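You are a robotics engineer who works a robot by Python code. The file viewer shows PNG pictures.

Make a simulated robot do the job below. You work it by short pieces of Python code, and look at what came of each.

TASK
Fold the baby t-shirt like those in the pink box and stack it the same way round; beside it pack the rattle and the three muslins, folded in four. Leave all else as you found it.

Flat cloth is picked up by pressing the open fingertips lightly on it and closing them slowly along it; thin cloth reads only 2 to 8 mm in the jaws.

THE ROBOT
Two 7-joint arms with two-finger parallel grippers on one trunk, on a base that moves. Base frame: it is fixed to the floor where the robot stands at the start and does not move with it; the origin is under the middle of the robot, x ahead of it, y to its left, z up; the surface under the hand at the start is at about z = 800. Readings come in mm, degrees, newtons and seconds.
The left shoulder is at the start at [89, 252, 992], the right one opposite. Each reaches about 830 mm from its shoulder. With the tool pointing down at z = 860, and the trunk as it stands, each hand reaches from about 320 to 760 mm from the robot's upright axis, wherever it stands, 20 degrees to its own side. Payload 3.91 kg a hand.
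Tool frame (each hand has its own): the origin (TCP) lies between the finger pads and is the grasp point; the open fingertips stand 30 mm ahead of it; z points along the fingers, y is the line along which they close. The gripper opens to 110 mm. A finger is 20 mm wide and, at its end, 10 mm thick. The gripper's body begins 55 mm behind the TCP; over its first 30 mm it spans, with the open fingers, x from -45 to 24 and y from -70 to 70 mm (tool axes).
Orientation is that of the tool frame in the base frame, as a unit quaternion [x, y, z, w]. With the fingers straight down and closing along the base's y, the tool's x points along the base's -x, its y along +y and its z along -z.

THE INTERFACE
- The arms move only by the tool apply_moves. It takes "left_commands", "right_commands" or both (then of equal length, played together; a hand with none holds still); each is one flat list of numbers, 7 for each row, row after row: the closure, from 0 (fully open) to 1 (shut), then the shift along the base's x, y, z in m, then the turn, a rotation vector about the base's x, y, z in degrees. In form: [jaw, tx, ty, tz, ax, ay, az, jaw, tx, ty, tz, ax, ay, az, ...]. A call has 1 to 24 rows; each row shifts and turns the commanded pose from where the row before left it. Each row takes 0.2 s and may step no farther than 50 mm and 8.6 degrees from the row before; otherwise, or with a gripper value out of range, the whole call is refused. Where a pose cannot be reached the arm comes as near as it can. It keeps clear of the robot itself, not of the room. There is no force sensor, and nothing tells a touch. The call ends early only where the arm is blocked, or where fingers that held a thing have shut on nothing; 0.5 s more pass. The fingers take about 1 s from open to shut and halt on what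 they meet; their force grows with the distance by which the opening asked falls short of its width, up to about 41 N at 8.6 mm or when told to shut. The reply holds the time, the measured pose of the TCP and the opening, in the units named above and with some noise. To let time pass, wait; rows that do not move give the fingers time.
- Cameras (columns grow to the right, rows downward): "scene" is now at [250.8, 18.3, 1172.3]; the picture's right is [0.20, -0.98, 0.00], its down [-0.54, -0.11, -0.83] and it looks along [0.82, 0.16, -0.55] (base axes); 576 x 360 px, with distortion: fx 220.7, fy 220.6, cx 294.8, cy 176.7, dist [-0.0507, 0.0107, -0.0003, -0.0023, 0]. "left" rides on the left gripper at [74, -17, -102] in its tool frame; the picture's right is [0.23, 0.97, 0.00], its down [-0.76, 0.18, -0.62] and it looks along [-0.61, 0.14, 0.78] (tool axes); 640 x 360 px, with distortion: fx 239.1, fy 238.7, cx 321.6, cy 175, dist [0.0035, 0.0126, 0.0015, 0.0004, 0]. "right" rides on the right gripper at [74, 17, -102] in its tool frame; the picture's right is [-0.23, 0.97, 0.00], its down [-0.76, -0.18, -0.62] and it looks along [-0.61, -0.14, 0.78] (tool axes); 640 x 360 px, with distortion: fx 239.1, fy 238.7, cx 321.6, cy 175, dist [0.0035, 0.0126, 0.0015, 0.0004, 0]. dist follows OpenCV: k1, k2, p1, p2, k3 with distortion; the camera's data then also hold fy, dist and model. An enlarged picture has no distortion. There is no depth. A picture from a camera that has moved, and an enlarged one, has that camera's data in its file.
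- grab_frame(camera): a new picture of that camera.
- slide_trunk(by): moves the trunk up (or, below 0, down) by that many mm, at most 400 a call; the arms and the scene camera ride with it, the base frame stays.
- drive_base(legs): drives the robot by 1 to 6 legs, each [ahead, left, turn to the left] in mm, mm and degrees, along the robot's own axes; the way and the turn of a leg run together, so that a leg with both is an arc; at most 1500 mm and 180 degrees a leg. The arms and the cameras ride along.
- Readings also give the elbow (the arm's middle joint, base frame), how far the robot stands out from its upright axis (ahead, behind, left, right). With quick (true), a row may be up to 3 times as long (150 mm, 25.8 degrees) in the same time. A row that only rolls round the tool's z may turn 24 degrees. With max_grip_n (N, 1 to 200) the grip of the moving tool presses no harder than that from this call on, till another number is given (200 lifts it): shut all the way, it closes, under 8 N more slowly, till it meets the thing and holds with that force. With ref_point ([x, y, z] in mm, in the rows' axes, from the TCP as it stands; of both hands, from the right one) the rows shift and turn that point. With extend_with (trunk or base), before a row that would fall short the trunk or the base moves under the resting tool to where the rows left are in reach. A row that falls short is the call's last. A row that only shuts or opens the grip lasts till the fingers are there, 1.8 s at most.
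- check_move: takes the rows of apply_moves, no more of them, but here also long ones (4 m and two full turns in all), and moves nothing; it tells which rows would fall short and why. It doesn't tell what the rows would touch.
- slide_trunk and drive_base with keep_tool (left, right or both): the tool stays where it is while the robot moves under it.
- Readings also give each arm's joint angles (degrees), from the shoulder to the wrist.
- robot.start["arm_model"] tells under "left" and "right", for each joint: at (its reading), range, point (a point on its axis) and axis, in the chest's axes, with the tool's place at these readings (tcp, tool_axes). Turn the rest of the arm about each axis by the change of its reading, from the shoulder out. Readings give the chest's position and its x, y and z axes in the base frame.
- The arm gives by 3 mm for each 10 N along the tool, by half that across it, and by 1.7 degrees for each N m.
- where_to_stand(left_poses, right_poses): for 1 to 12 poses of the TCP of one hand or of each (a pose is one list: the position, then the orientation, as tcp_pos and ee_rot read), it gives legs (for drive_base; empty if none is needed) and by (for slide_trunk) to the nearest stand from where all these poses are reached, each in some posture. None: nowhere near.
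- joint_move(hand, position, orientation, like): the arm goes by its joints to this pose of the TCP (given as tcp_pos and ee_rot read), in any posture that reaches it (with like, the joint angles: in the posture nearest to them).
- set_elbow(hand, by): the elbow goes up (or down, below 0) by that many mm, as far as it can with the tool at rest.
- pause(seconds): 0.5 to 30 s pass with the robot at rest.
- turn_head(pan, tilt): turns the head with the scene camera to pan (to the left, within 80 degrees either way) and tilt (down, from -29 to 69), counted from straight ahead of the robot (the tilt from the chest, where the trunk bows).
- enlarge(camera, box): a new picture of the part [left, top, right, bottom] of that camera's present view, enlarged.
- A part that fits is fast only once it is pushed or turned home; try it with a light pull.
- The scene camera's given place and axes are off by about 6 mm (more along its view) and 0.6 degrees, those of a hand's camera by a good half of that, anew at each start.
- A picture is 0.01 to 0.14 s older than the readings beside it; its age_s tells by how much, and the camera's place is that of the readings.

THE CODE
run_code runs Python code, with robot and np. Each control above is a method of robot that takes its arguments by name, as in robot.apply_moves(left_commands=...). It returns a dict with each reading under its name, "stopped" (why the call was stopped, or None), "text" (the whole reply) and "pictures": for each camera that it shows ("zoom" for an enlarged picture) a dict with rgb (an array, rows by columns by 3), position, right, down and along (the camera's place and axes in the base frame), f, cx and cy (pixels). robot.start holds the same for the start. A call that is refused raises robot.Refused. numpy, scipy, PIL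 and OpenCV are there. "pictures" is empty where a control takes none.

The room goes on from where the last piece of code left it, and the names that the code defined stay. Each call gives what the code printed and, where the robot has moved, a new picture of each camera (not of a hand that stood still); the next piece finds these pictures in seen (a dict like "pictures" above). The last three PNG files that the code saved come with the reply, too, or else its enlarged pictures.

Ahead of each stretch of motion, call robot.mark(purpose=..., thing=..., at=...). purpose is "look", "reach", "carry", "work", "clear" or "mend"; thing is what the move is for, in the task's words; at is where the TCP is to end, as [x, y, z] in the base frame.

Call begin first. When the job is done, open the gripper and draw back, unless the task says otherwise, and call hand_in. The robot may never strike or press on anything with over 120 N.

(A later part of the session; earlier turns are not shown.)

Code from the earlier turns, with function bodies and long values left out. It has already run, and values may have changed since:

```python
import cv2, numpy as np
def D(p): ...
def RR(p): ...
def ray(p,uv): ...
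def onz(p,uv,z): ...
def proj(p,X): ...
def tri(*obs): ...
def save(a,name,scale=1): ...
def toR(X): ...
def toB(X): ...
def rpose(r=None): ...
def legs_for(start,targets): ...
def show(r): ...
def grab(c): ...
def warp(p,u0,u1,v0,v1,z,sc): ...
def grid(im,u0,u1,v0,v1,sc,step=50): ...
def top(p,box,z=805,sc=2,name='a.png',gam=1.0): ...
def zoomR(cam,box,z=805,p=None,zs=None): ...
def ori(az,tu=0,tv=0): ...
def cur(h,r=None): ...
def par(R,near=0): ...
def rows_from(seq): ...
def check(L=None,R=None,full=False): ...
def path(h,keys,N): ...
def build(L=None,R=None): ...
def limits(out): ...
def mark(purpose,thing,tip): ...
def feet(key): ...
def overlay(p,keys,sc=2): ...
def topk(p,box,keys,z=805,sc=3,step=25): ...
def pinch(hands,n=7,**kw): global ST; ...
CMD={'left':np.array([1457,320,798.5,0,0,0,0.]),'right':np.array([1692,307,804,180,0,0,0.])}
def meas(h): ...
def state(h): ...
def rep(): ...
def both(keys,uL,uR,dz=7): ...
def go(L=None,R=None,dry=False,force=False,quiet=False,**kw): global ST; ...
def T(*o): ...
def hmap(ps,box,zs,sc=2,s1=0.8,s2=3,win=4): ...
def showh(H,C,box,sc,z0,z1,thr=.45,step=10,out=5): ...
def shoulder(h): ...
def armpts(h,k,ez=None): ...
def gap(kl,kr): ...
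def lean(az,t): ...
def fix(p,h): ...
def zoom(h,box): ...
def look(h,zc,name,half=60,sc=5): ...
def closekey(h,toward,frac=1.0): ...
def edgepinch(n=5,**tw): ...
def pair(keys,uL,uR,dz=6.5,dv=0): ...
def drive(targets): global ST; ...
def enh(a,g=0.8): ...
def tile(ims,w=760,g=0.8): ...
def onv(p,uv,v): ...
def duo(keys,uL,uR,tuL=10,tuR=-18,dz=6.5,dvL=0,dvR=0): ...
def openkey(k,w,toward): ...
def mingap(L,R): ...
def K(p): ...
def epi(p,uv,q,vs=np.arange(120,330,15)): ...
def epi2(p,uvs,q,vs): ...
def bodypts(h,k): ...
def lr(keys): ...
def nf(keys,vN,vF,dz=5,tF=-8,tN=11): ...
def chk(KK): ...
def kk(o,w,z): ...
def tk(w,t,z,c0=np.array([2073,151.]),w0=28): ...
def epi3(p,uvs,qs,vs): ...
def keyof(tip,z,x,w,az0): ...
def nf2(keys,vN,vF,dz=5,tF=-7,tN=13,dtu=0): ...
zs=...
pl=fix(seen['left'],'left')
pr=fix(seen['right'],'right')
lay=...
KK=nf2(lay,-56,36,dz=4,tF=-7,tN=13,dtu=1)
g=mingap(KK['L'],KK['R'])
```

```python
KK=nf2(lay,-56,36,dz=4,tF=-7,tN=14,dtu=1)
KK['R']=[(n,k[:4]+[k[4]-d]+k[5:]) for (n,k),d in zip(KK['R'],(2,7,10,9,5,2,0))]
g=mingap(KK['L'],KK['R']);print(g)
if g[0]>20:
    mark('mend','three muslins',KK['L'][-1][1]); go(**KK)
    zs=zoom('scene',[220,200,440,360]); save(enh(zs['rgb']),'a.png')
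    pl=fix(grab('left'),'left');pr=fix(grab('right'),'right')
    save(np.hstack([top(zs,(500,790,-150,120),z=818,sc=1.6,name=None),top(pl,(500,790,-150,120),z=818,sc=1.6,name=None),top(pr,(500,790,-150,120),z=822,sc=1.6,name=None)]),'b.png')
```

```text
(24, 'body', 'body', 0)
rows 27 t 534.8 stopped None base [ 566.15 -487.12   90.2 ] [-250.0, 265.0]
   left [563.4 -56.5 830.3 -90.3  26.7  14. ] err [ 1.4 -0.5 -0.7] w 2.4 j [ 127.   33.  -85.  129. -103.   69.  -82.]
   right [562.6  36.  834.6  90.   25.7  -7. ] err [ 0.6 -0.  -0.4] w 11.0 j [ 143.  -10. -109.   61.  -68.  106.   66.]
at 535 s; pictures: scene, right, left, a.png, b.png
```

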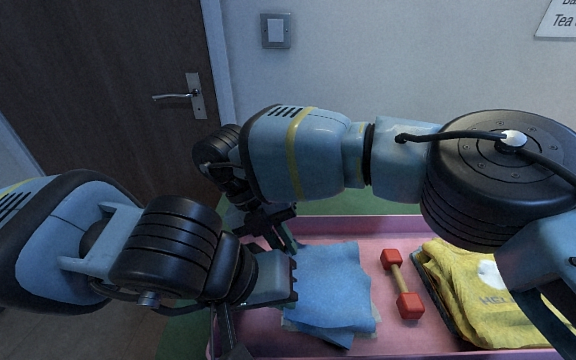

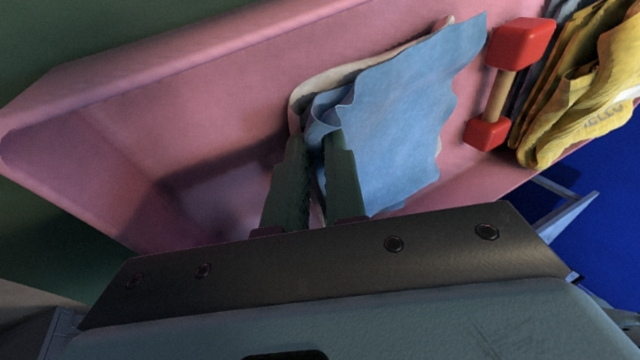

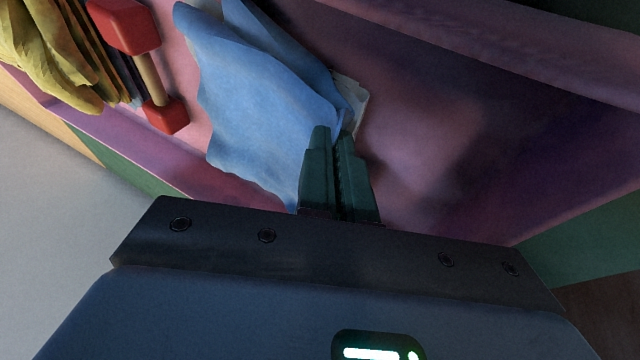

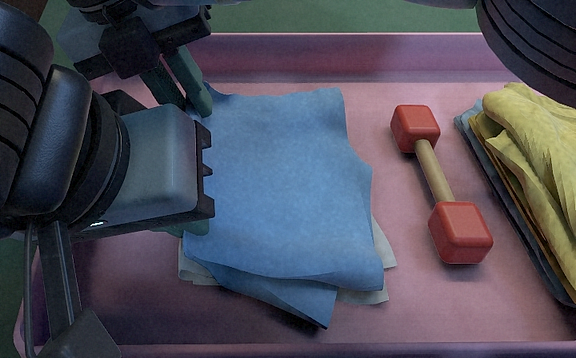

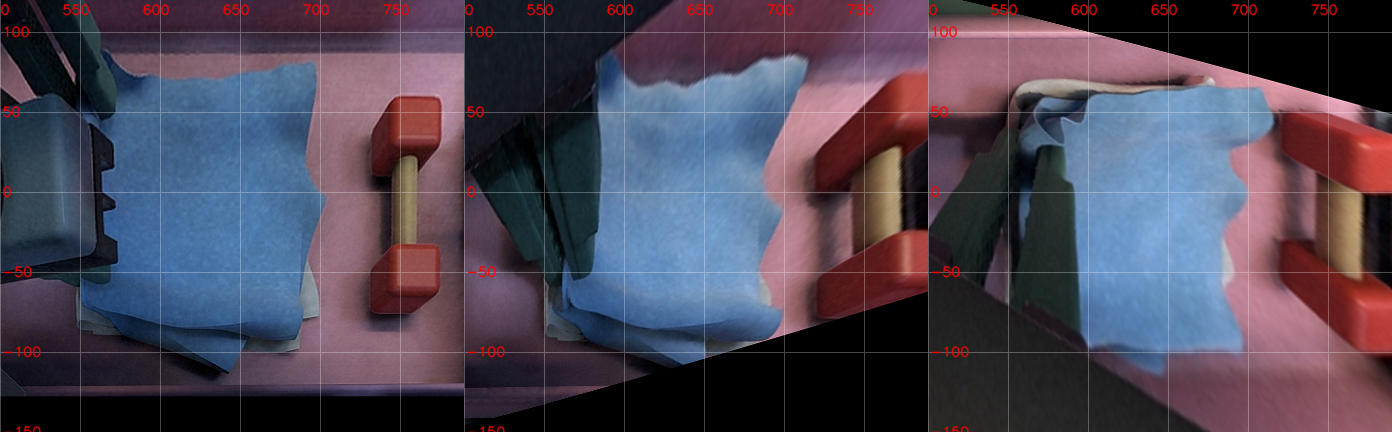

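```python
layR=[(1,540,985,-8,0),(4,536,952,-12,0),(8,578,928,-15,0),(12,632,886,-19,0),(16,680,834,-23,0),(18,690,860,-20,20)]
b0=rpose()
for ub in (566,610,625,640):
    du=b0[0]-ub
    KK=nf2([(n,u+du,z,tu,w) for n,u,z,tu,w in layR],-56,36,dz=4,tF=-7,tN=14,dtu=4)
    print(ub,chk(KK))
KK=nf2(layR,-56,36,dz=4,tF=-7,tN=14,dtu=2)
for h,k in (('left',KK['L'][-2][1]),('right',KK['R'][-2][1])):
    P=bodypts(h,k); print(h,np.round(P[np.argsort(P[:,2])[:4]]).tolist())
# height of the shirts' left edge
ps=grab('scene'); save(enh(zoom('right',[440,0,640,180])['rgb']),'a.png')
```

```text
566 ([30, 30, 29, 28, 26, 25], "left hand would fall short: row 5, 6 (row 5: the arm would meet the robot's body; short by 54.0 mm and 3.0 degrees; the last pose is in reach with the")
610 ([30, 30, 29, 28, 28, 28], 'every row is in reach')
625 ([30, 30, 29, 28, 28, 28], 'every row is in reach')
640 ([30, 30, 29, 28, 28, 28], 'every row is in reach')
left [[774.0, -96.0, 880.0], [778.0, -29.0, 897.0], [755.0, -180.0, 905.0], [785.0, -103.0, 908.0]]
right [[777.0, 68.0, 885.0], [779.0, -0.0, 894.0], [789.0, 72.0, 913.0], [760.0, 149.0, 921.0]]
at 535 s; pictures: scene, a.png
```

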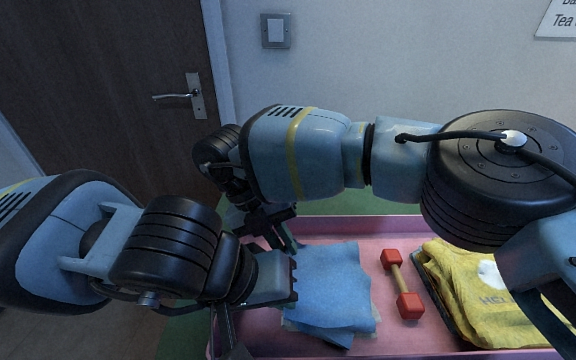

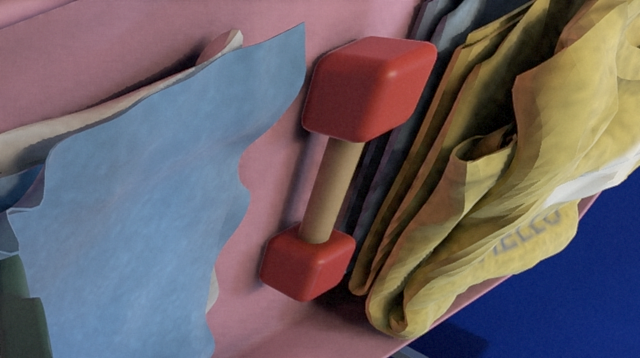

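```python
up=[(4,595,900,19,0),(8,590,968,6,0),(12,541,985,-8,0)]
KK=nf2(up,-56,36,dz=4,tF=-7,tN=14,dtu=4)
g=mingap(KK['L'],KK['R']);print(g)
if g[0]>20:
    mark('mend','three muslins',KK['L'][-1][1]); go(**KK)
    ST=robot.drive_base(legs=[[0,-54,0]],keep_tool='both')
    for h in CMD: CMD[h]=None
    rep(); print(ST['stopped'])
    zs=zoom('scene',[150,190,400,360]); save(enh(zs['rgb']),'a.png')
```

```text
(26, 'body', 'body', 0)
rows 12 t 537.7 stopped None base [ 566.15 -487.12   90.2 ] [-250.0, 265.0]
   left [542.1 -56.6 984.5 -90.3  -4.   14.1] err [ 1.1 -0.6 -0.5] w 2.4 j [152.  16. -80. 107. -74. 103. -87.]
   right [541.7  35.3 989.   90.2  -8.   -7.1] err [ 0.7 -0.7  0. ] w 11.0 j [153.   6. -93.  67. -55.  96.  64.]
t 539.8 stopped None base [ 619.14 -490.88   90.1 ] [-249.0, 265.0]
   left [542.  -56.1 984.  -90.3  -3.9  14.2] err [0. 0. 0.] w 2.4 j [152.  25. -79. 113. -74. 104. -90.]
   right [541.3  35.5 989.   90.2  -8.   -7.1] err [0. 0. 0.] w 11.0 j [153.  -3. -92.  57. -56.  97.  63.]
None
at 541 s; pictures: scene, right, left, a.png
```

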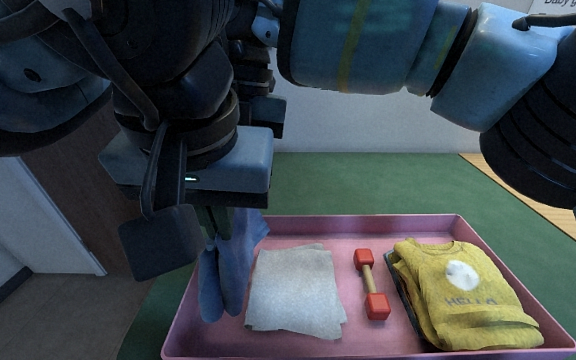

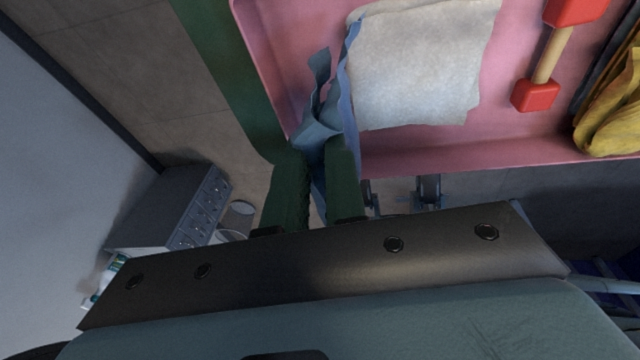

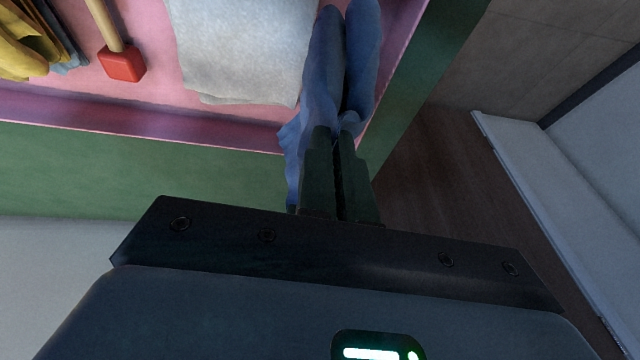

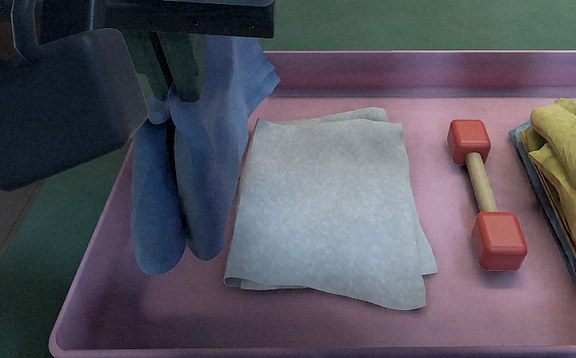

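```python
layR=[(3,548,958,-11,0),(7,592,931,-15,0),(11,640,888,-19,0),(16,684,834,-24,0)]
KK=nf2(layR,-56,36,dz=4,tF=-7,tN=14,dtu=2)
g=mingap(KK['L'],KK['R']);print(g)
if g[0]>20:
    mark('carry','three muslins',KK['L'][-1][1]); go(**KK)
    zs=zoom('scene',[200,200,420,360]); save(enh(zs['rgb']),'a.png')
    pl=fix(grab('left'),'left');pr=fix(grab('right'),'right')
    save(np.hstack([top(zs,(500,790,-150,120),z=820,sc=1.6,name=None),top(pl,(500,790,-150,120),z=820,sc=1.6,name=None),top(pr,(500,790,-150,120),z=824,sc=1.6,name=None)]),'b.png')
```

```text
(27, 'body', 'body', 13)
rows 16 t 545.5 stopped None base [ 619.24 -490.86   90.  ] [-249.0, 265.0]
   left [684.3 -56.2 833.2 -89.8 -21.7  14.1] err [ 0.3 -0.2 -0.8] w 2.4 j [136. -10. -92.  91. -90. 110. -81.]
   right [684.1  36.3 837.9  89.9 -23.8  -6.9] err [ 0.1  0.3 -0.1] w 11.0 j [136.  33. -96.  96. -64.  71.  59.]
at 546 s; pictures: scene, right, left, a.png, b.png
```

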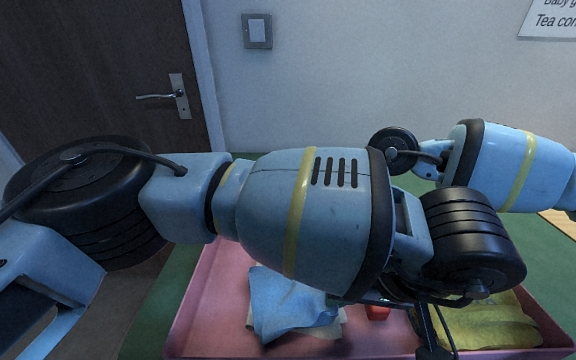

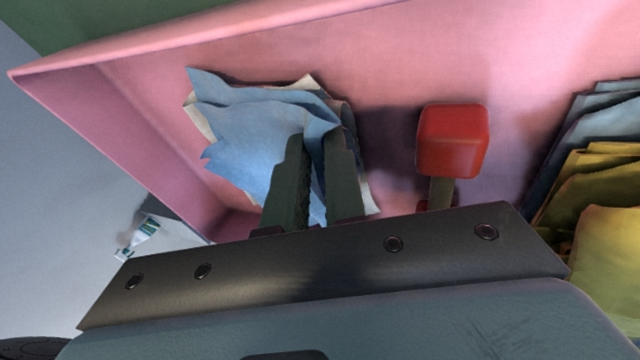

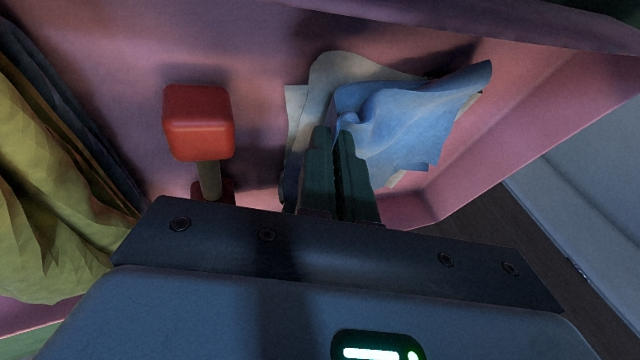

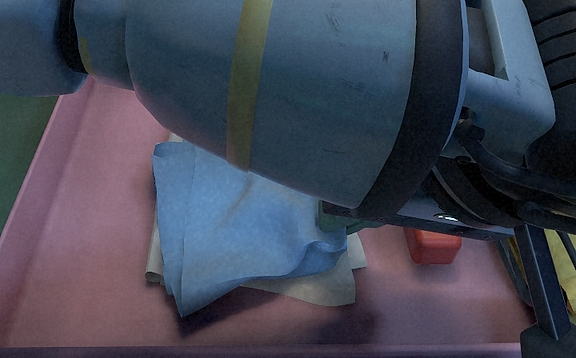

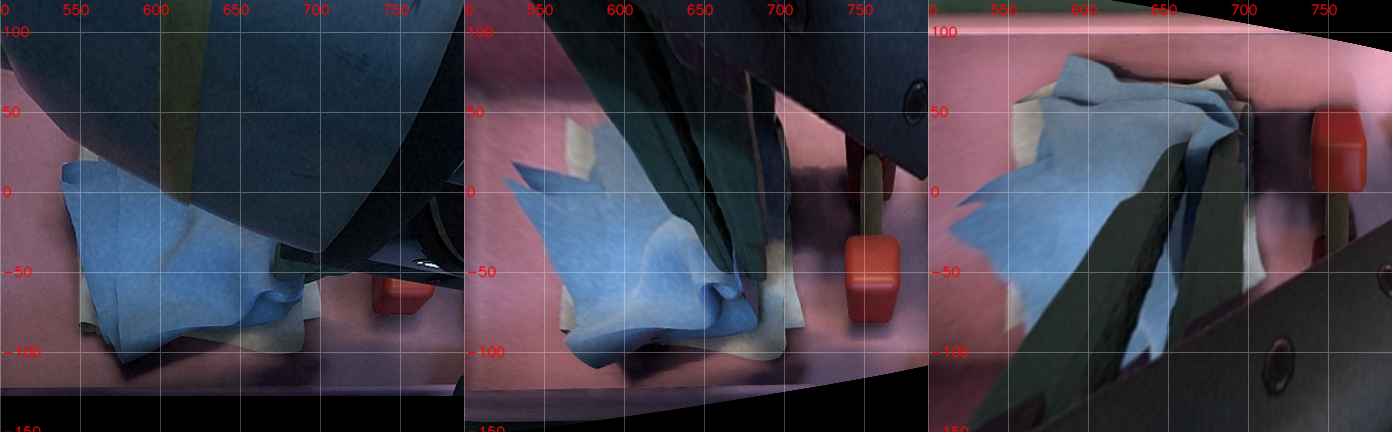

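```python
L=[(2,[680,-56,836,-90,-22,14,18]),(5,[696,-64,870,-90,-16,14,22]),(10,[625,-85,925,-90,-2,12,30])]
print(min(gap(k,state('right')) for k in path('left',L,10)))
mark('clear','three muslins',L[-1][1]); go(L=L)
zs=zoom('scene',[200,200,420,360]); save(enh(zs['rgb']),'a.png')
pl=fix(grab('left'),'left');pr=fix(grab('right'),'right')
save(np.hstack([top(zs,(500,790,-150,120),z=822,sc=1.6,name=None),top(pl,(500,790,-150,120),z=822,sc=1.6,name=None),top(pr,(500,790,-150,120),z=826,sc=1.6,name=None)]),'b.png')
```

```text
(27, 'body', 'body')
rows 10 t 548.0 stopped None base [ 619.34 -490.84   90.  ] [-249.0, 265.0]
   left [625.5 -84.6 924.6 -89.9  -2.2  12.1] err [ 0.5  0.4 -0.4] w 30.4 j [148.  12. -83. 113. -78.  97. -78.]
   right [684.3  36.  838.   89.8 -23.8  -6.8] err [ 0.3  0.  -0. ] w 11.0 j [136.  33. -96.  96. -64.  71.  59.]
at 548 s; pictures: scene, left, a.png, b.png
```

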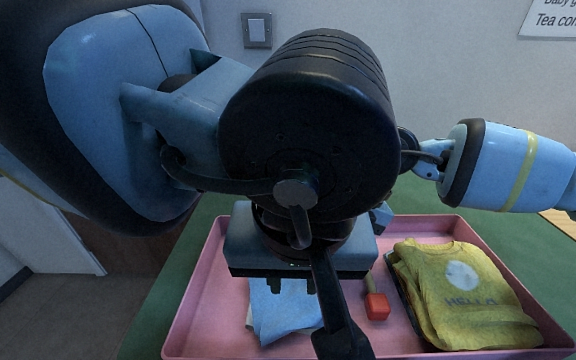

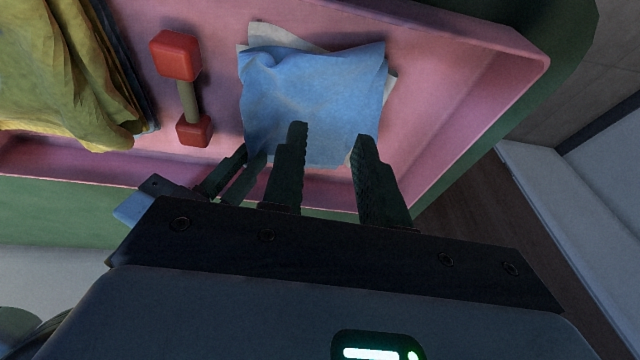

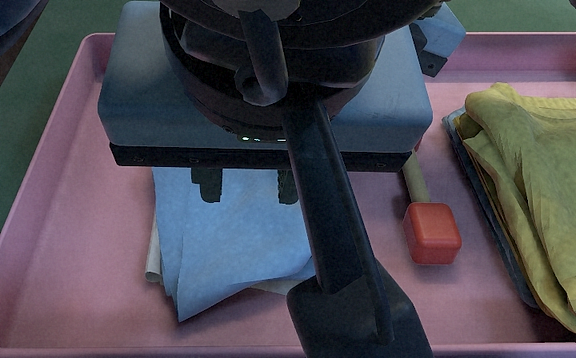

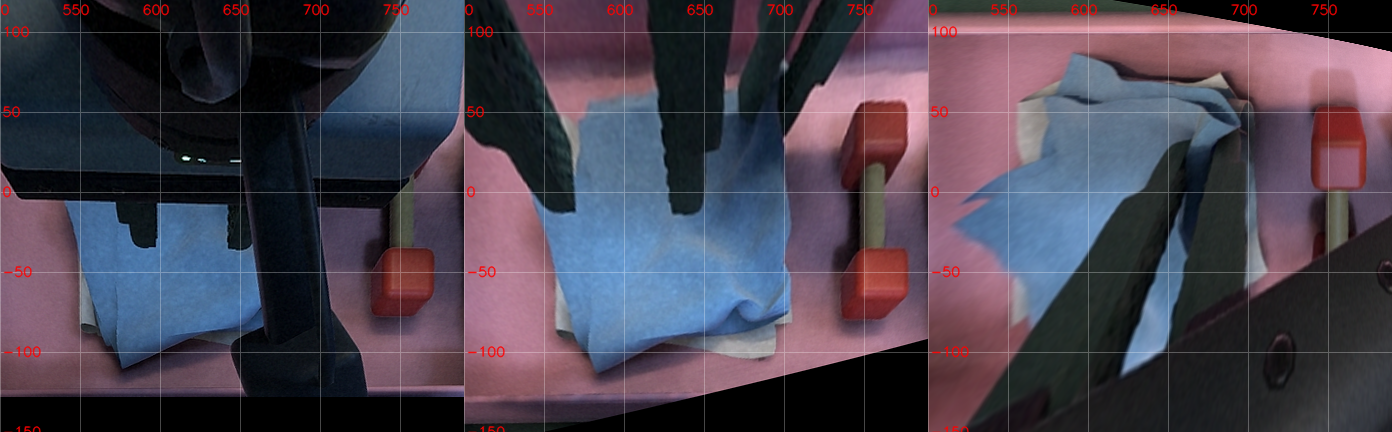

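```python
L=[(5,[586,-102,856,-90,0,4,44])]
print(min(gap(k,state('right')) for k in path('left',L,5)))
mark('mend','three muslins',[586,-102,812]); go(L=L)
zl=look('left',818,'a.png',half=70)
```

```text
(69, 'body', 'body')
rows 5 t 549.5 stopped None base [ 619.34 -490.84   90.  ] [-249.0, 265.0]
   left [ 586.  -102.7  856.   -90.    -0.1    3.9] err [ 0.  -0.7 -0. ] w 42.5 j [138.  21. -86. 122. -80.  92. -78.]
   right [684.2  36.  838.1  89.8 -23.8  -6.8] err [0.2 0.  0.1] w 11.0 j [136.  33. -96.  96. -64.  71.  59.]
at 550 s; pictures: scene, left, a.png
```

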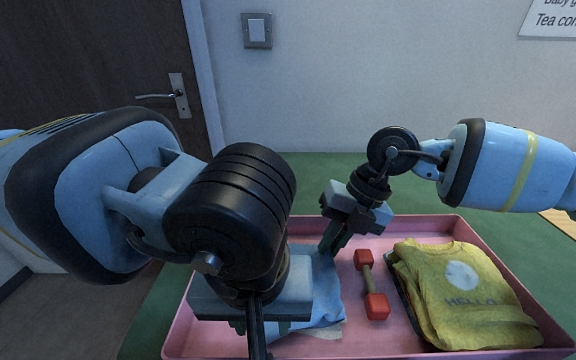

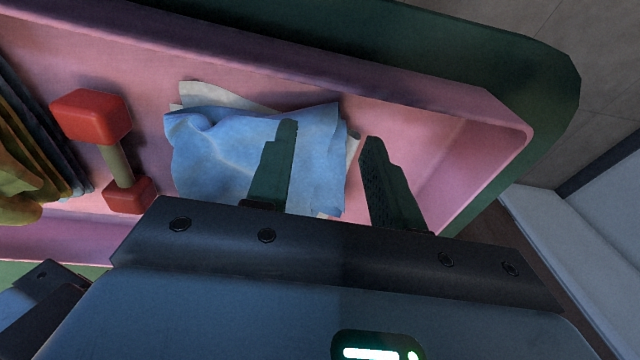

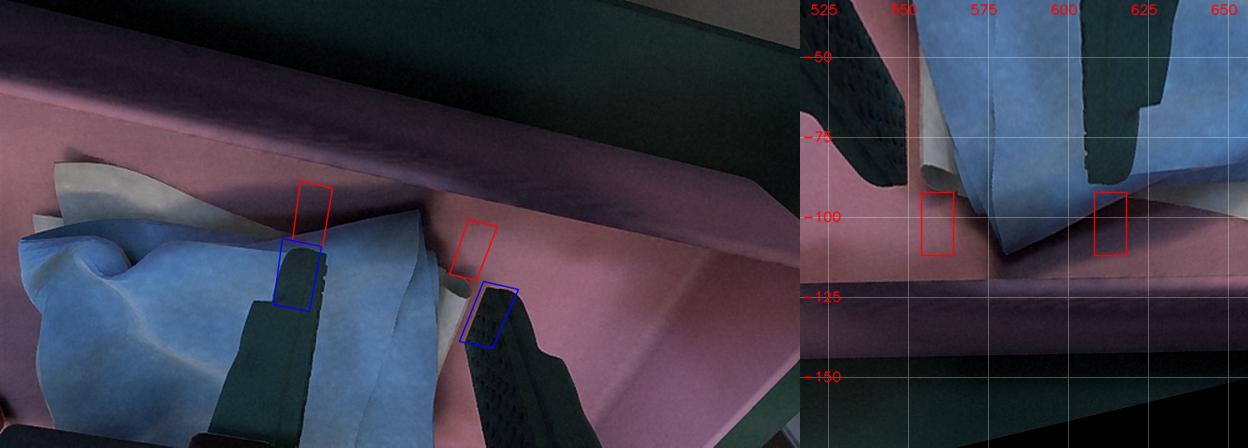

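```python
k=[582.5,-100,808,-80,0,3,36]
print(np.round(np.array([f.mean(0) for f in feet(k)])))
go(L=[(2,k[:2]+[835]+k[3:]),(5,k)])
zl=look('left',810,'a.png',half=60)
```

```text
[[ 560. -104.  808.]
 [ 605.  -96.  808.]]
rows 5 t 550.9 stopped None base [ 619.24 -490.86   90.  ] [-249.0, 265.0]
   left [582.4 -99.8 807.8 -80.2   0.    2.9] err [-0.1  0.2 -0.2] w 36.3 j [135.  22. -91. 123. -85.  88. -69.]
   right [684.   36.2 837.9  89.8 -23.8  -6.8] err [-0.   0.2 -0.1] w 11.0 j [136.  33. -96.  96. -64.  71.  59.]
at 551 s; pictures: scene, left, a.png
```

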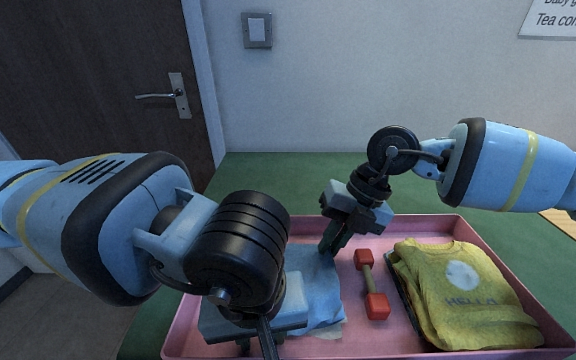

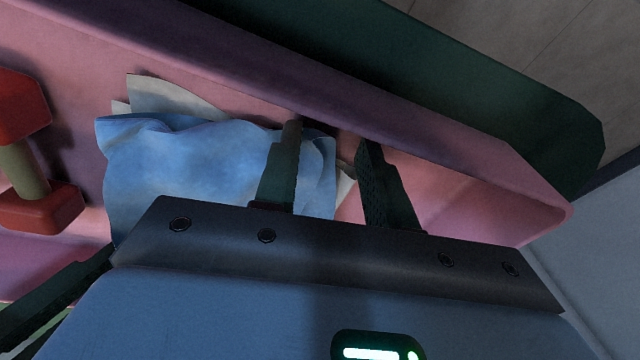

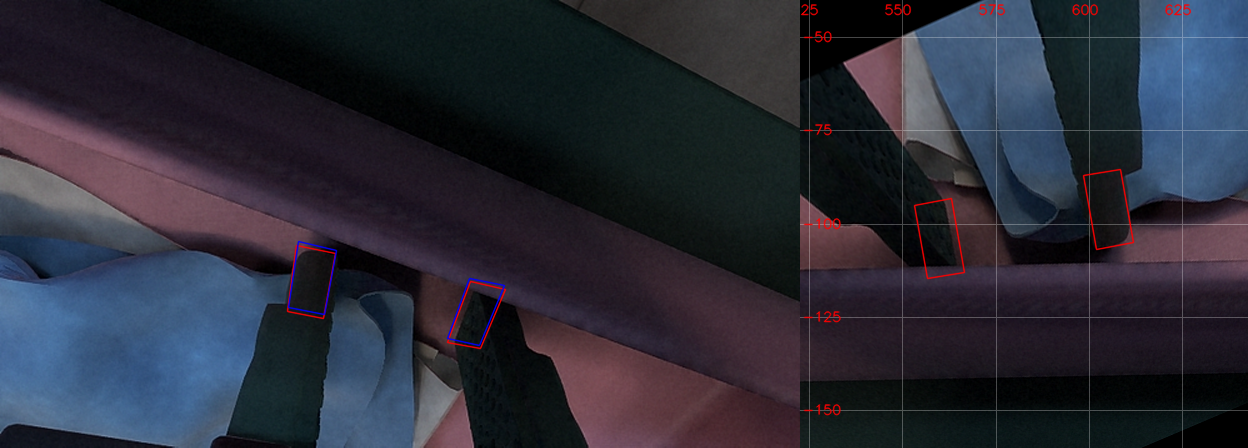

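```python
kc=[585,-101,808,-80,0,3,0]
go(L=[(5,kc),(6,kc),(9,[583,-100,828,-80,0,3,0])])
zl=zoom('left',[80,50,420,220]); save(enh(zl['rgb']),'a.png')
save(enh(zoom('right',[150,40,420,240])['rgb']),'b.png')
```

```text
rows 9 t 559.2 stopped None base [ 619.34 -490.84   90.  ] [-249.0, 265.0]
   left [ 583.5 -100.1  827.7  -79.9    0.1    3. ] err [ 0.5 -0.1 -0.3] w 1.8 j [136.  22. -89. 122. -82.  89. -69.]
   right [684.1  36.  838.2  89.8 -23.8  -6.8] err [ 0.1 -0.   0.2] w 11.0 j [136.  33. -96.  96. -64.  71.  59.]
at 559 s; pictures: scene, left, a.png, b.png
```

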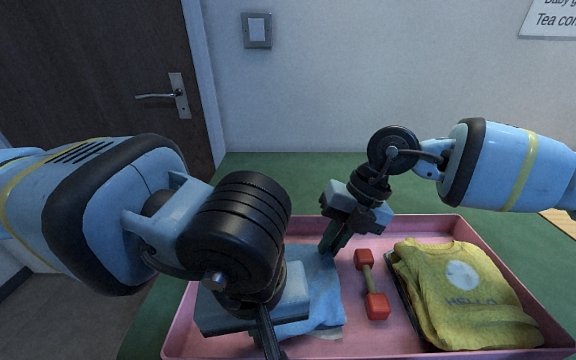

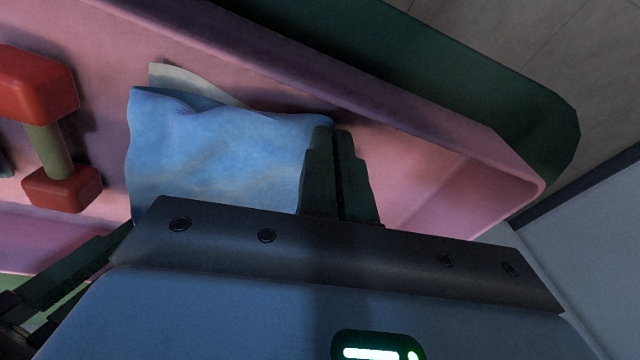

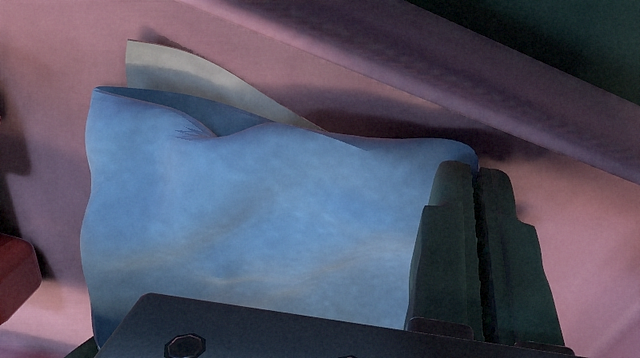

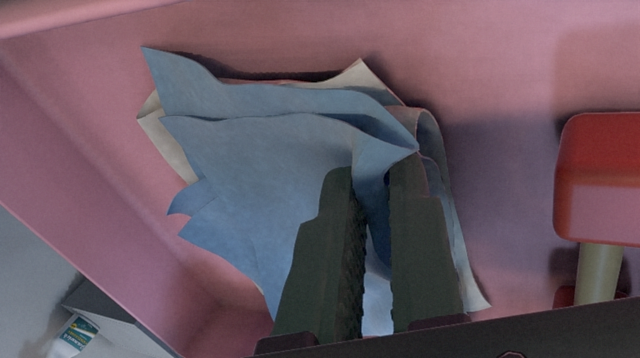

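```python
R=[(2,[682,36,840,90,-24,-7,22]),(5,[700,42,880,92,-20,-7,28]),(12,[790,20,975,125,-35,5,36]),(24,[790,10,985,165,-68,28,36])]
L=[(5,[583,-100,830,-80,0,3,0]),(10,[600,-70,950,-74,0,6,0]),(16,[622,-30,1150,-50,0,20,0]),(19,[620,20,1225,-30,0,34,0]),(24,[610,160,1245,0,0,50,0])]
g=mingap(L,R);print(g); go(L=L,R=R,dry=True)
```

```text
(66, 'body', 'body', 1)
NOT MOVED 25 {'left': (34.9, 8.5), 'right': (24.5, 7.1)} left hand would fall short: row 15, 16, 17, 18, 19, 20, 21 (row 15: the arm would meet the robot's body; short by 32.0 mm and 6.0 degrees; another posture of the arm reaches the last pose; with extend_with the robot looks for a place from which the rows are in reach)
at 559 s; pictures: scene
```

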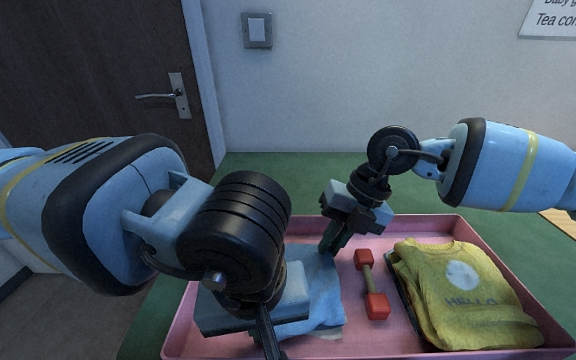

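```python
L=[(5,[583,-100,830,-80,0,3,0]),(10,[600,-65,950,-72,8,3,0]),(16,[622,-10,1150,-48,28,4,0]),(19,[620,45,1225,-30,28,18,0]),(25,[610,160,1245,0,8,46,0])]
R[-1]=(25,R[-1][1])
g=mingap(L,R);print(g); go(L=L,R=R,dry=True)
```

```text
(66, 'body', 'body', 1)
NOT MOVED 25 {'left': (36.1, 7.7), 'right': (25.5, 7.4)} every row is in reach
at 559 s; pictures: scene
```

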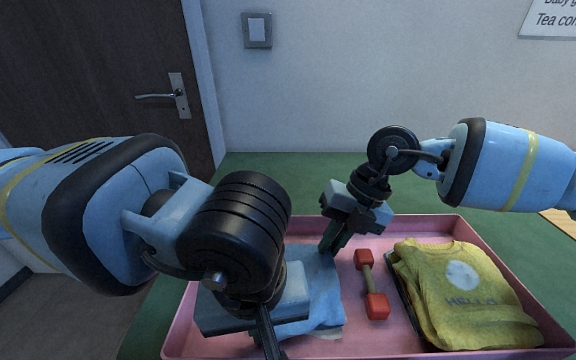

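```python
mark('mend','three muslins',[610,160,1245]); go(L=L,R=R)
zs=zoom('scene',[200,200,420,360]); save(enh(zs['rgb']),'a.png')
```

```text
rows 25 t 566.3 stopped None base [ 619.34 -490.84   90.  ] [-249.0, 265.0]
   left [ 610.6  161.4 1243.8   -0.1    7.9   46. ] err [ 0.6  1.4 -1.2] w 1.8 j [166.   2. -76.  48. -99.  90. -42.]
   right [790.6  10.3 985.1 164.9 -67.8  28.1] err [0.6 0.3 0.1] w 37.0 j [116.  76. -67. 125. -51.  34. -42.]
at 567 s; pictures: scene, right, left, a.png
```

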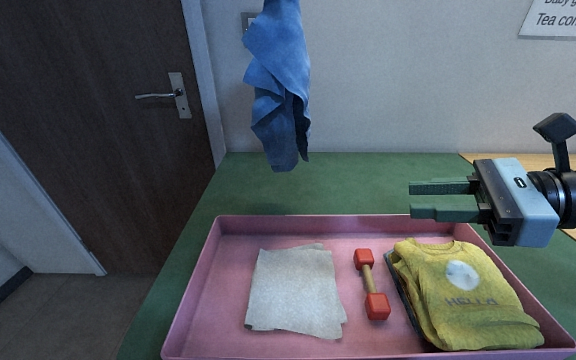

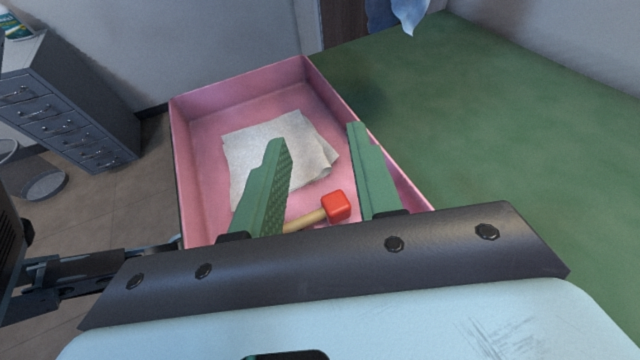

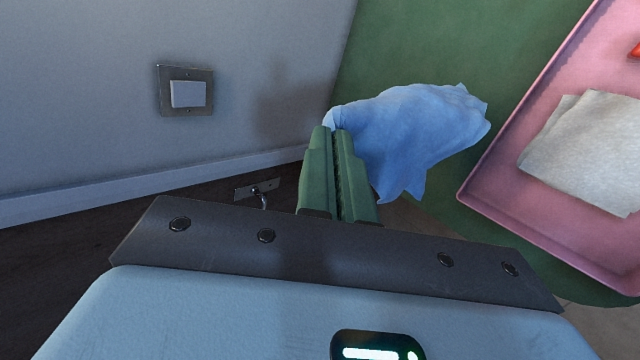

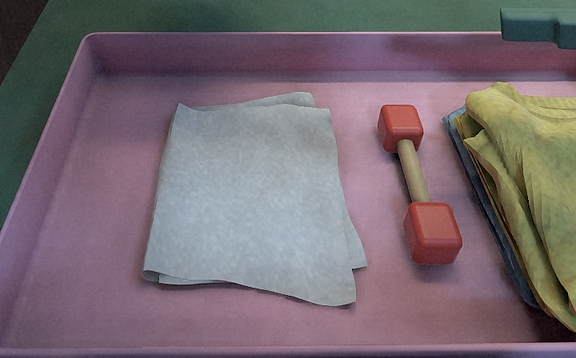

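```python
mark('mend','three muslins',[1641,292,1245])
drive([(1480,-490,90),(1650,-358,90)])
zs=zoom('scene',[220,0,360,200]); save(enh(zs['rgb']),'a.png')
zl=zoom('left',[300,50,530,220]); save(enh(zl['rgb']),'b.png')
zr=zoom('right',[320,0,480,90]); save(enh(zr['rgb']),'c.png')
```

```text
t 577.8 stopped None base [1645.83 -358.45   89.7 ] [-249.0, 266.0]
   left [1636.8  291.5 1243.9   -0.4    8.3   45.8] err [0. 0. 0.] w 1.8 j [166.   2. -76.  48. -99.  90. -42.]
   right [1816.1  140.1  984.7  164.6  -67.7   28.3] err [0. 0. 0.] w 37.0 j [116.  76. -67. 125. -51.  34. -42.]
at 580 s; pictures: scene, right, left, a.png, b.png, c.png
```

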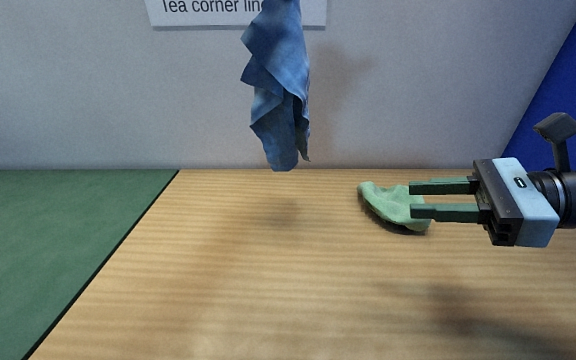

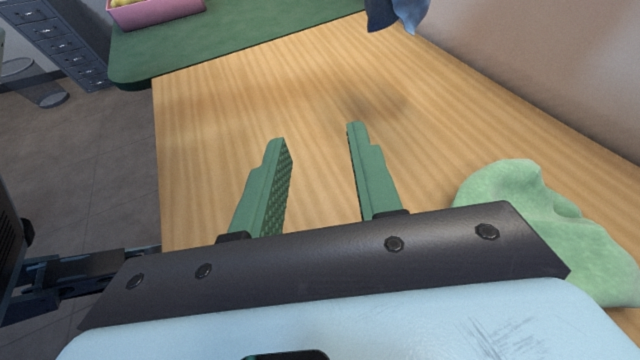

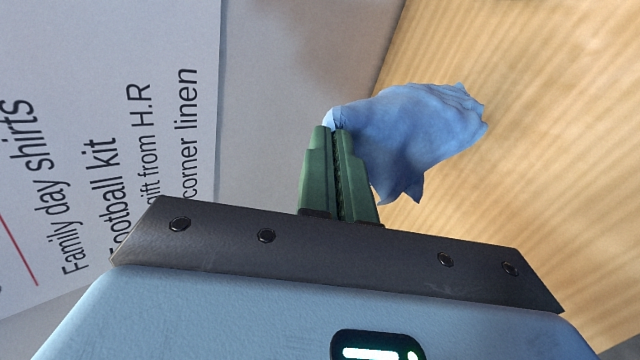

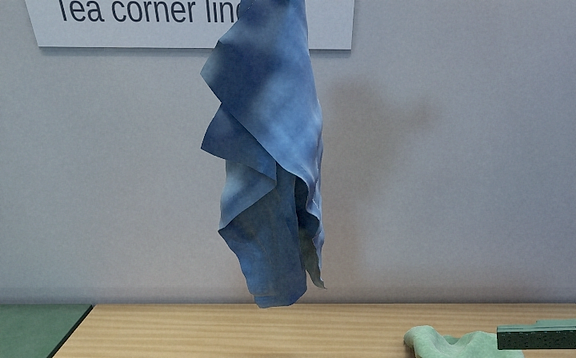

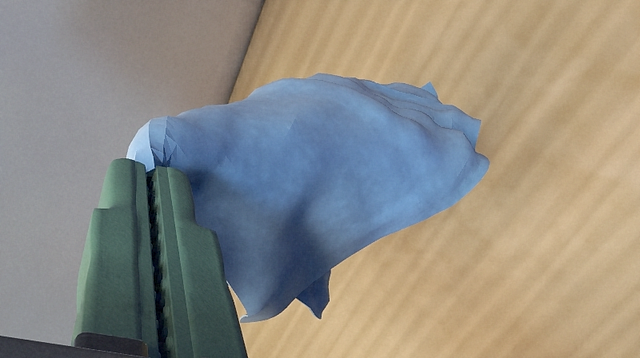

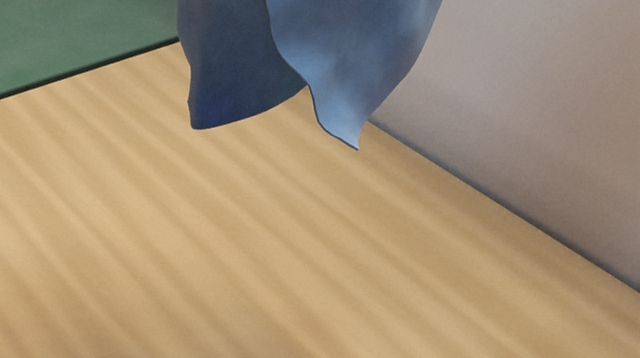

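```python
L=[(14,[1637,292,1245,140,2,46,0])]
R=[(14,[1800,150,1105,152,-72,38,32])]
g=mingap(L,R);print(g)
mark('mend','three muslins',R[-1][1]); go(L=L,R=R)
zs=zoom('scene',[220,0,380,180]); save(enh(zs['rgb']),'a.png')
zr=zoom('right',[200,0,480,170]); save(enh(zr['rgb']),'b.png')
```

```text
(214, 'body', 'finger', 14)
rows 22 t 585.9 stopped None base [1646.11 -358.29   89.7 ] [-249.0, 266.0]
   left [1637.5  291.9 1246.   140.     2.    45.9] err [ 0.5 -0.1  1. ] w 1.8 j [ 164.   -4.  -68.   42. -111.   97.   93.]
   right [1799.4  150.  1105.1  152.   -71.8   38.1] err [-0.6  0.   0.1] w 33.9 j [130.  71. -66. 122. -59.  32. -13.]
at 587 s; pictures: scene, right, left, a.png, b.png
```

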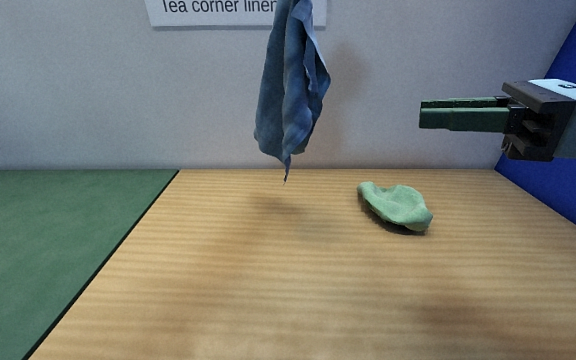

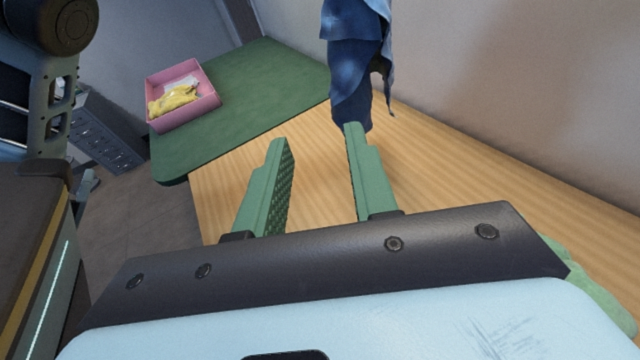

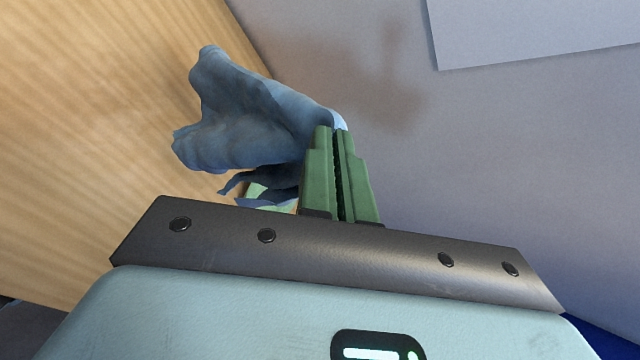

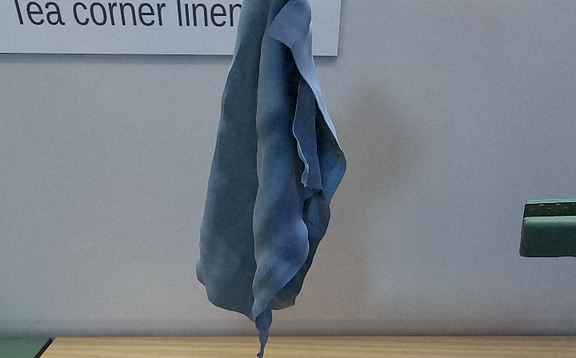

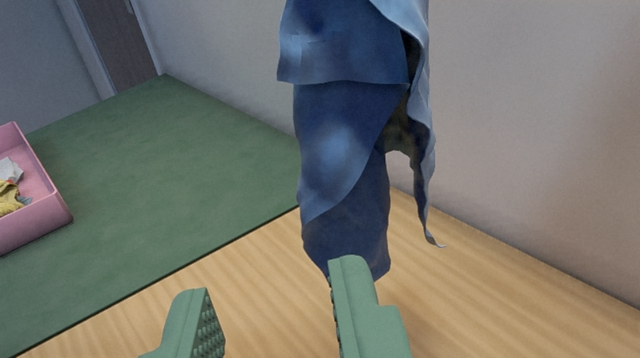

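```python
zl=zoom('left',[190,130,330,230]); zs=zoom('scene',[262,0,352,110]); zr=zoom('right',[300,0,420,75])
save(enh(zl['rgb']),'a.png'); save(enh(zs['rgb']),'b.png'); save(enh(zr['rgb']),'c.png')
```

```text
at 587 s; pictures: a.png, b.png, c.png
```

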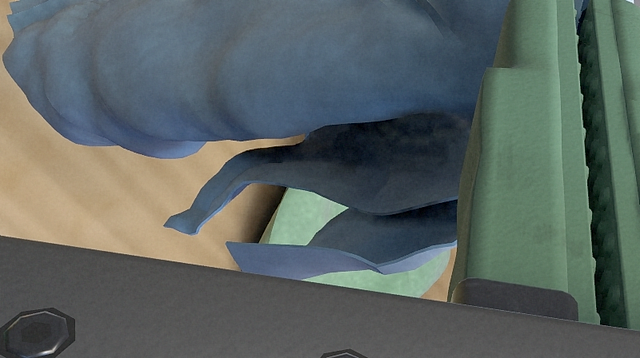

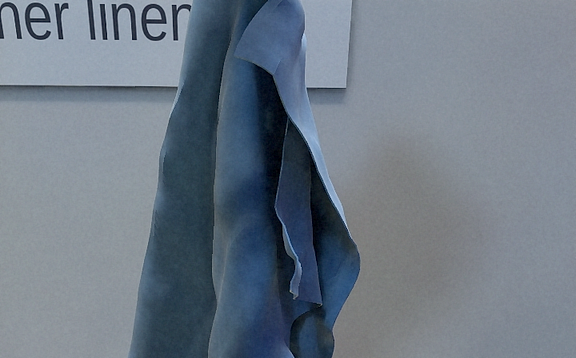

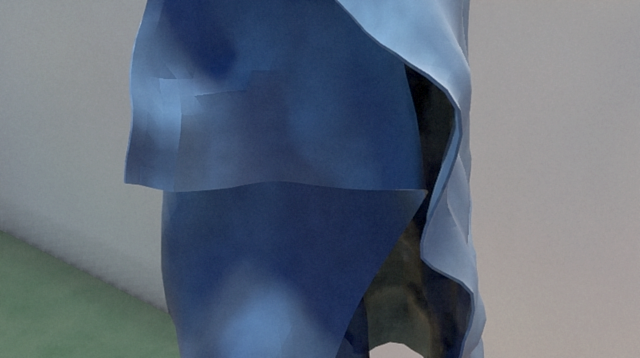

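```python
X,res=T((zs,(295,296),1),(zr,(125,183),1)); print(X,res)
print(T((zs,(295,296),1),(zl,(193,234),1)),T((zs,(295,296),1),(zl,(163,224),1)))
Y,res=T((zs,(321,304),1),(zr,(425,190),1)); print(Y,res)
save(epi3(zs,[(299,265),(283,235),(277,207),(306,300)],[zr],np.arange(200,330,5)),'a.png')
```

```text
[1669.22  227.05 1113.27] [2.4 2.4]
(array([1674.19,  232.89, 1111.66]), array([4.4, 4.4])) (array([1670.37,  229.49, 1110.57]), array([0.4, 0.4]))
[1688.77  290.4  1094.74] [0.2 0.2]
at 587 s; pictures: a.png
```

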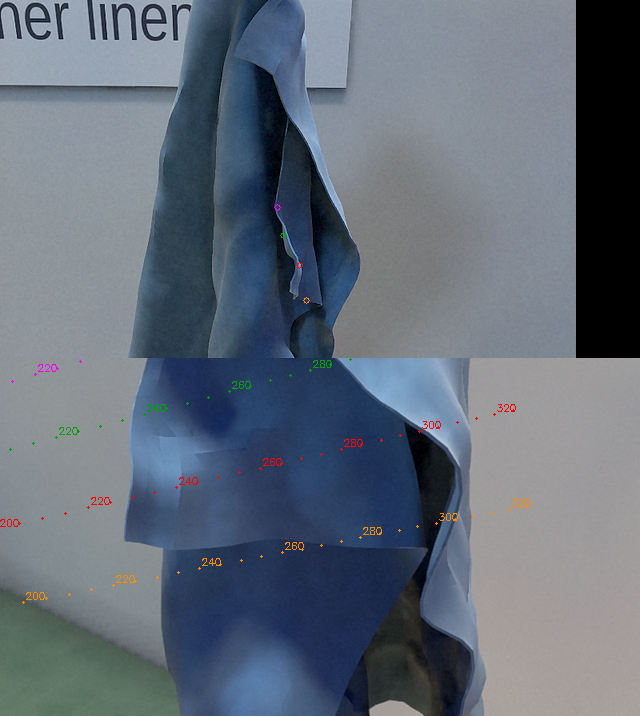

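```python
o=lean(102,88); d=np.array([np.cos(np.radians(102)),np.sin(np.radians(102)),0])
G=np.array([1672,247,1121.]); pre=list(G-d*48)+o+[30]
R=[(6,[1745,178,1115]+lean(128,86)+[30]),(11,pre)]
print(min(gap(state('left'),k) for k in path('right',R,11))); go(R=R,dry=True)
mark('reach','three muslins',G); go(R=R)
zr=zoom('right',[220,0,430,160]); zl=zoom('left',[150,130,330,250])
kg=list(G)+o+[30]
save(overlay(zr,[kg],sc=1.5),'a.png'); save(overlay(zl,[kg,meas('right')],sc=1.5),'b.png')
```

```text
(114, 'body', 'cam')
NOT MOVED 11 {'right': (18.5, 6.3)} every row is in reach
rows 11 t 589.6 stopped None base [1646.01 -358.31   89.7 ] [-249.0, 266.0]
   left [1637.7  291.7 1246.4  139.9    2.1   45.9] err [ 0.7 -0.3  1.4] w 1.8 j [ 164.   -4.  -68.   42. -111.   97.   94.]
   right [1681.6  200.4 1122.1  102.2  -18.3   85.9] err [-0.4  0.4  1.1] w 30.8 j [ 143.   28.  -78.  128. -154.   90.   84.]
at 590 s; pictures: scene, right, a.png, b.png
```

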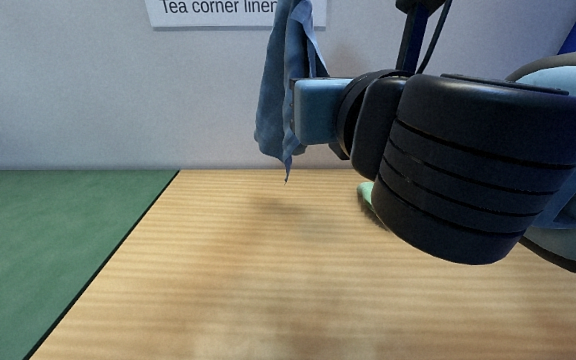

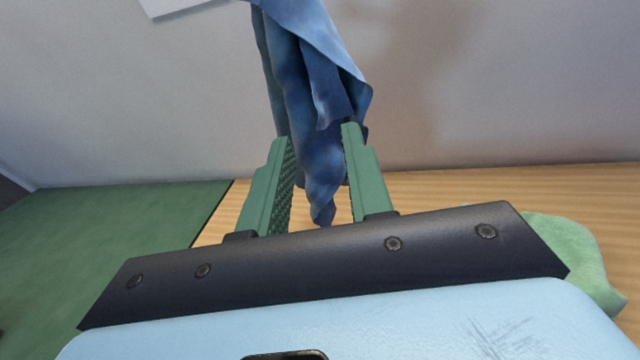

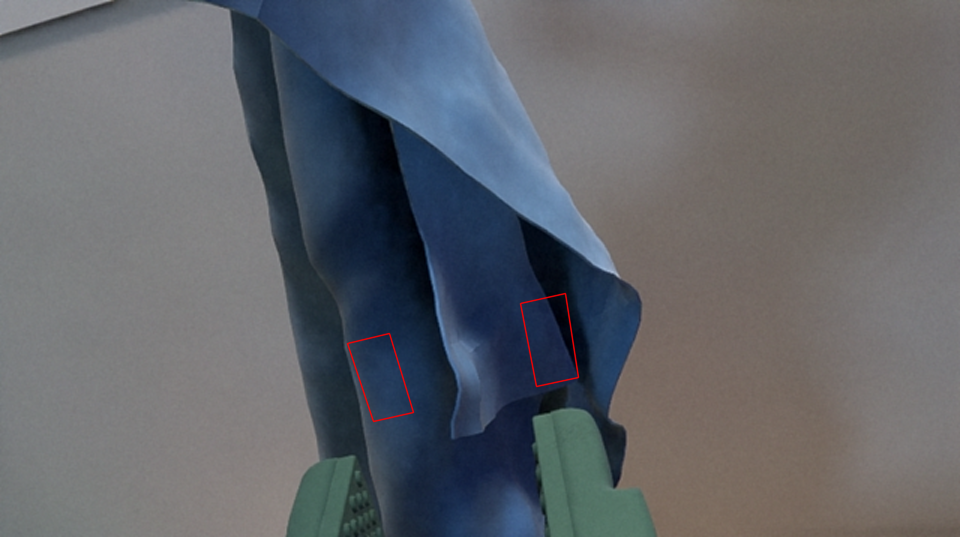

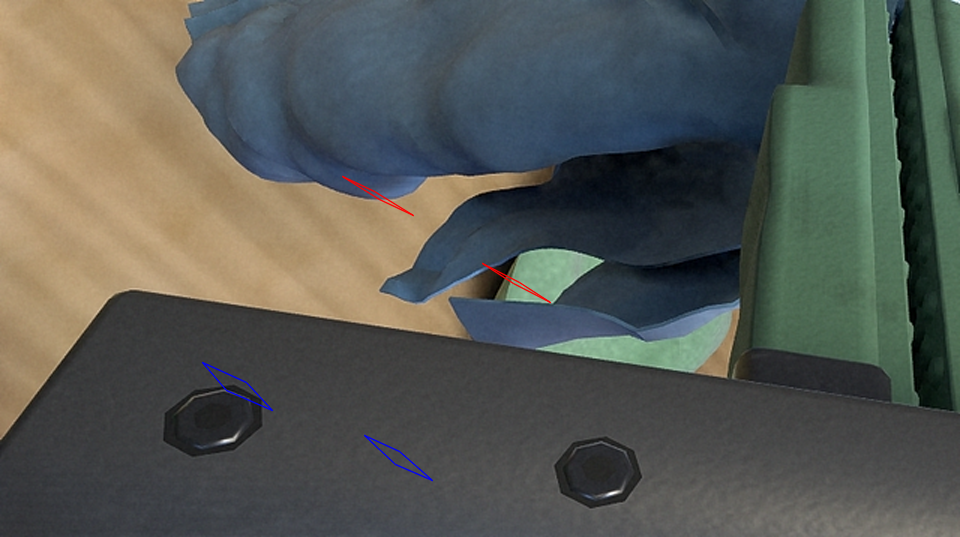

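```python
G=np.array([1672,249,1119.])
go(R=[(4,list(G)+o+[26]),(8,list(G+[0,1,0.5])+o+[0]),(9,list(G+[0,1,1])+o+[0])])
zr=zoom('right',[220,0,430,160]); save(enh(zr['rgb']),'a.png')
```

```text
rows 9 t 592.7 stopped None base [1646.11 -358.29   89.7 ] [-249.0, 266.0]
   left [1637.4  291.9 1245.9  139.9    1.9   45.9] err [ 0.4 -0.1  0.9] w 1.8 j [ 164.   -4.  -68.   42. -111.   97.   93.]
   right [1671.7  249.4 1120.3  102.4  -18.4   86.2] err [-0.3 -0.6  0.3] w 1.8 j [ 141.   27.  -80.  119. -157.   83.   82.]
at 593 s; pictures: scene, right, a.png
```

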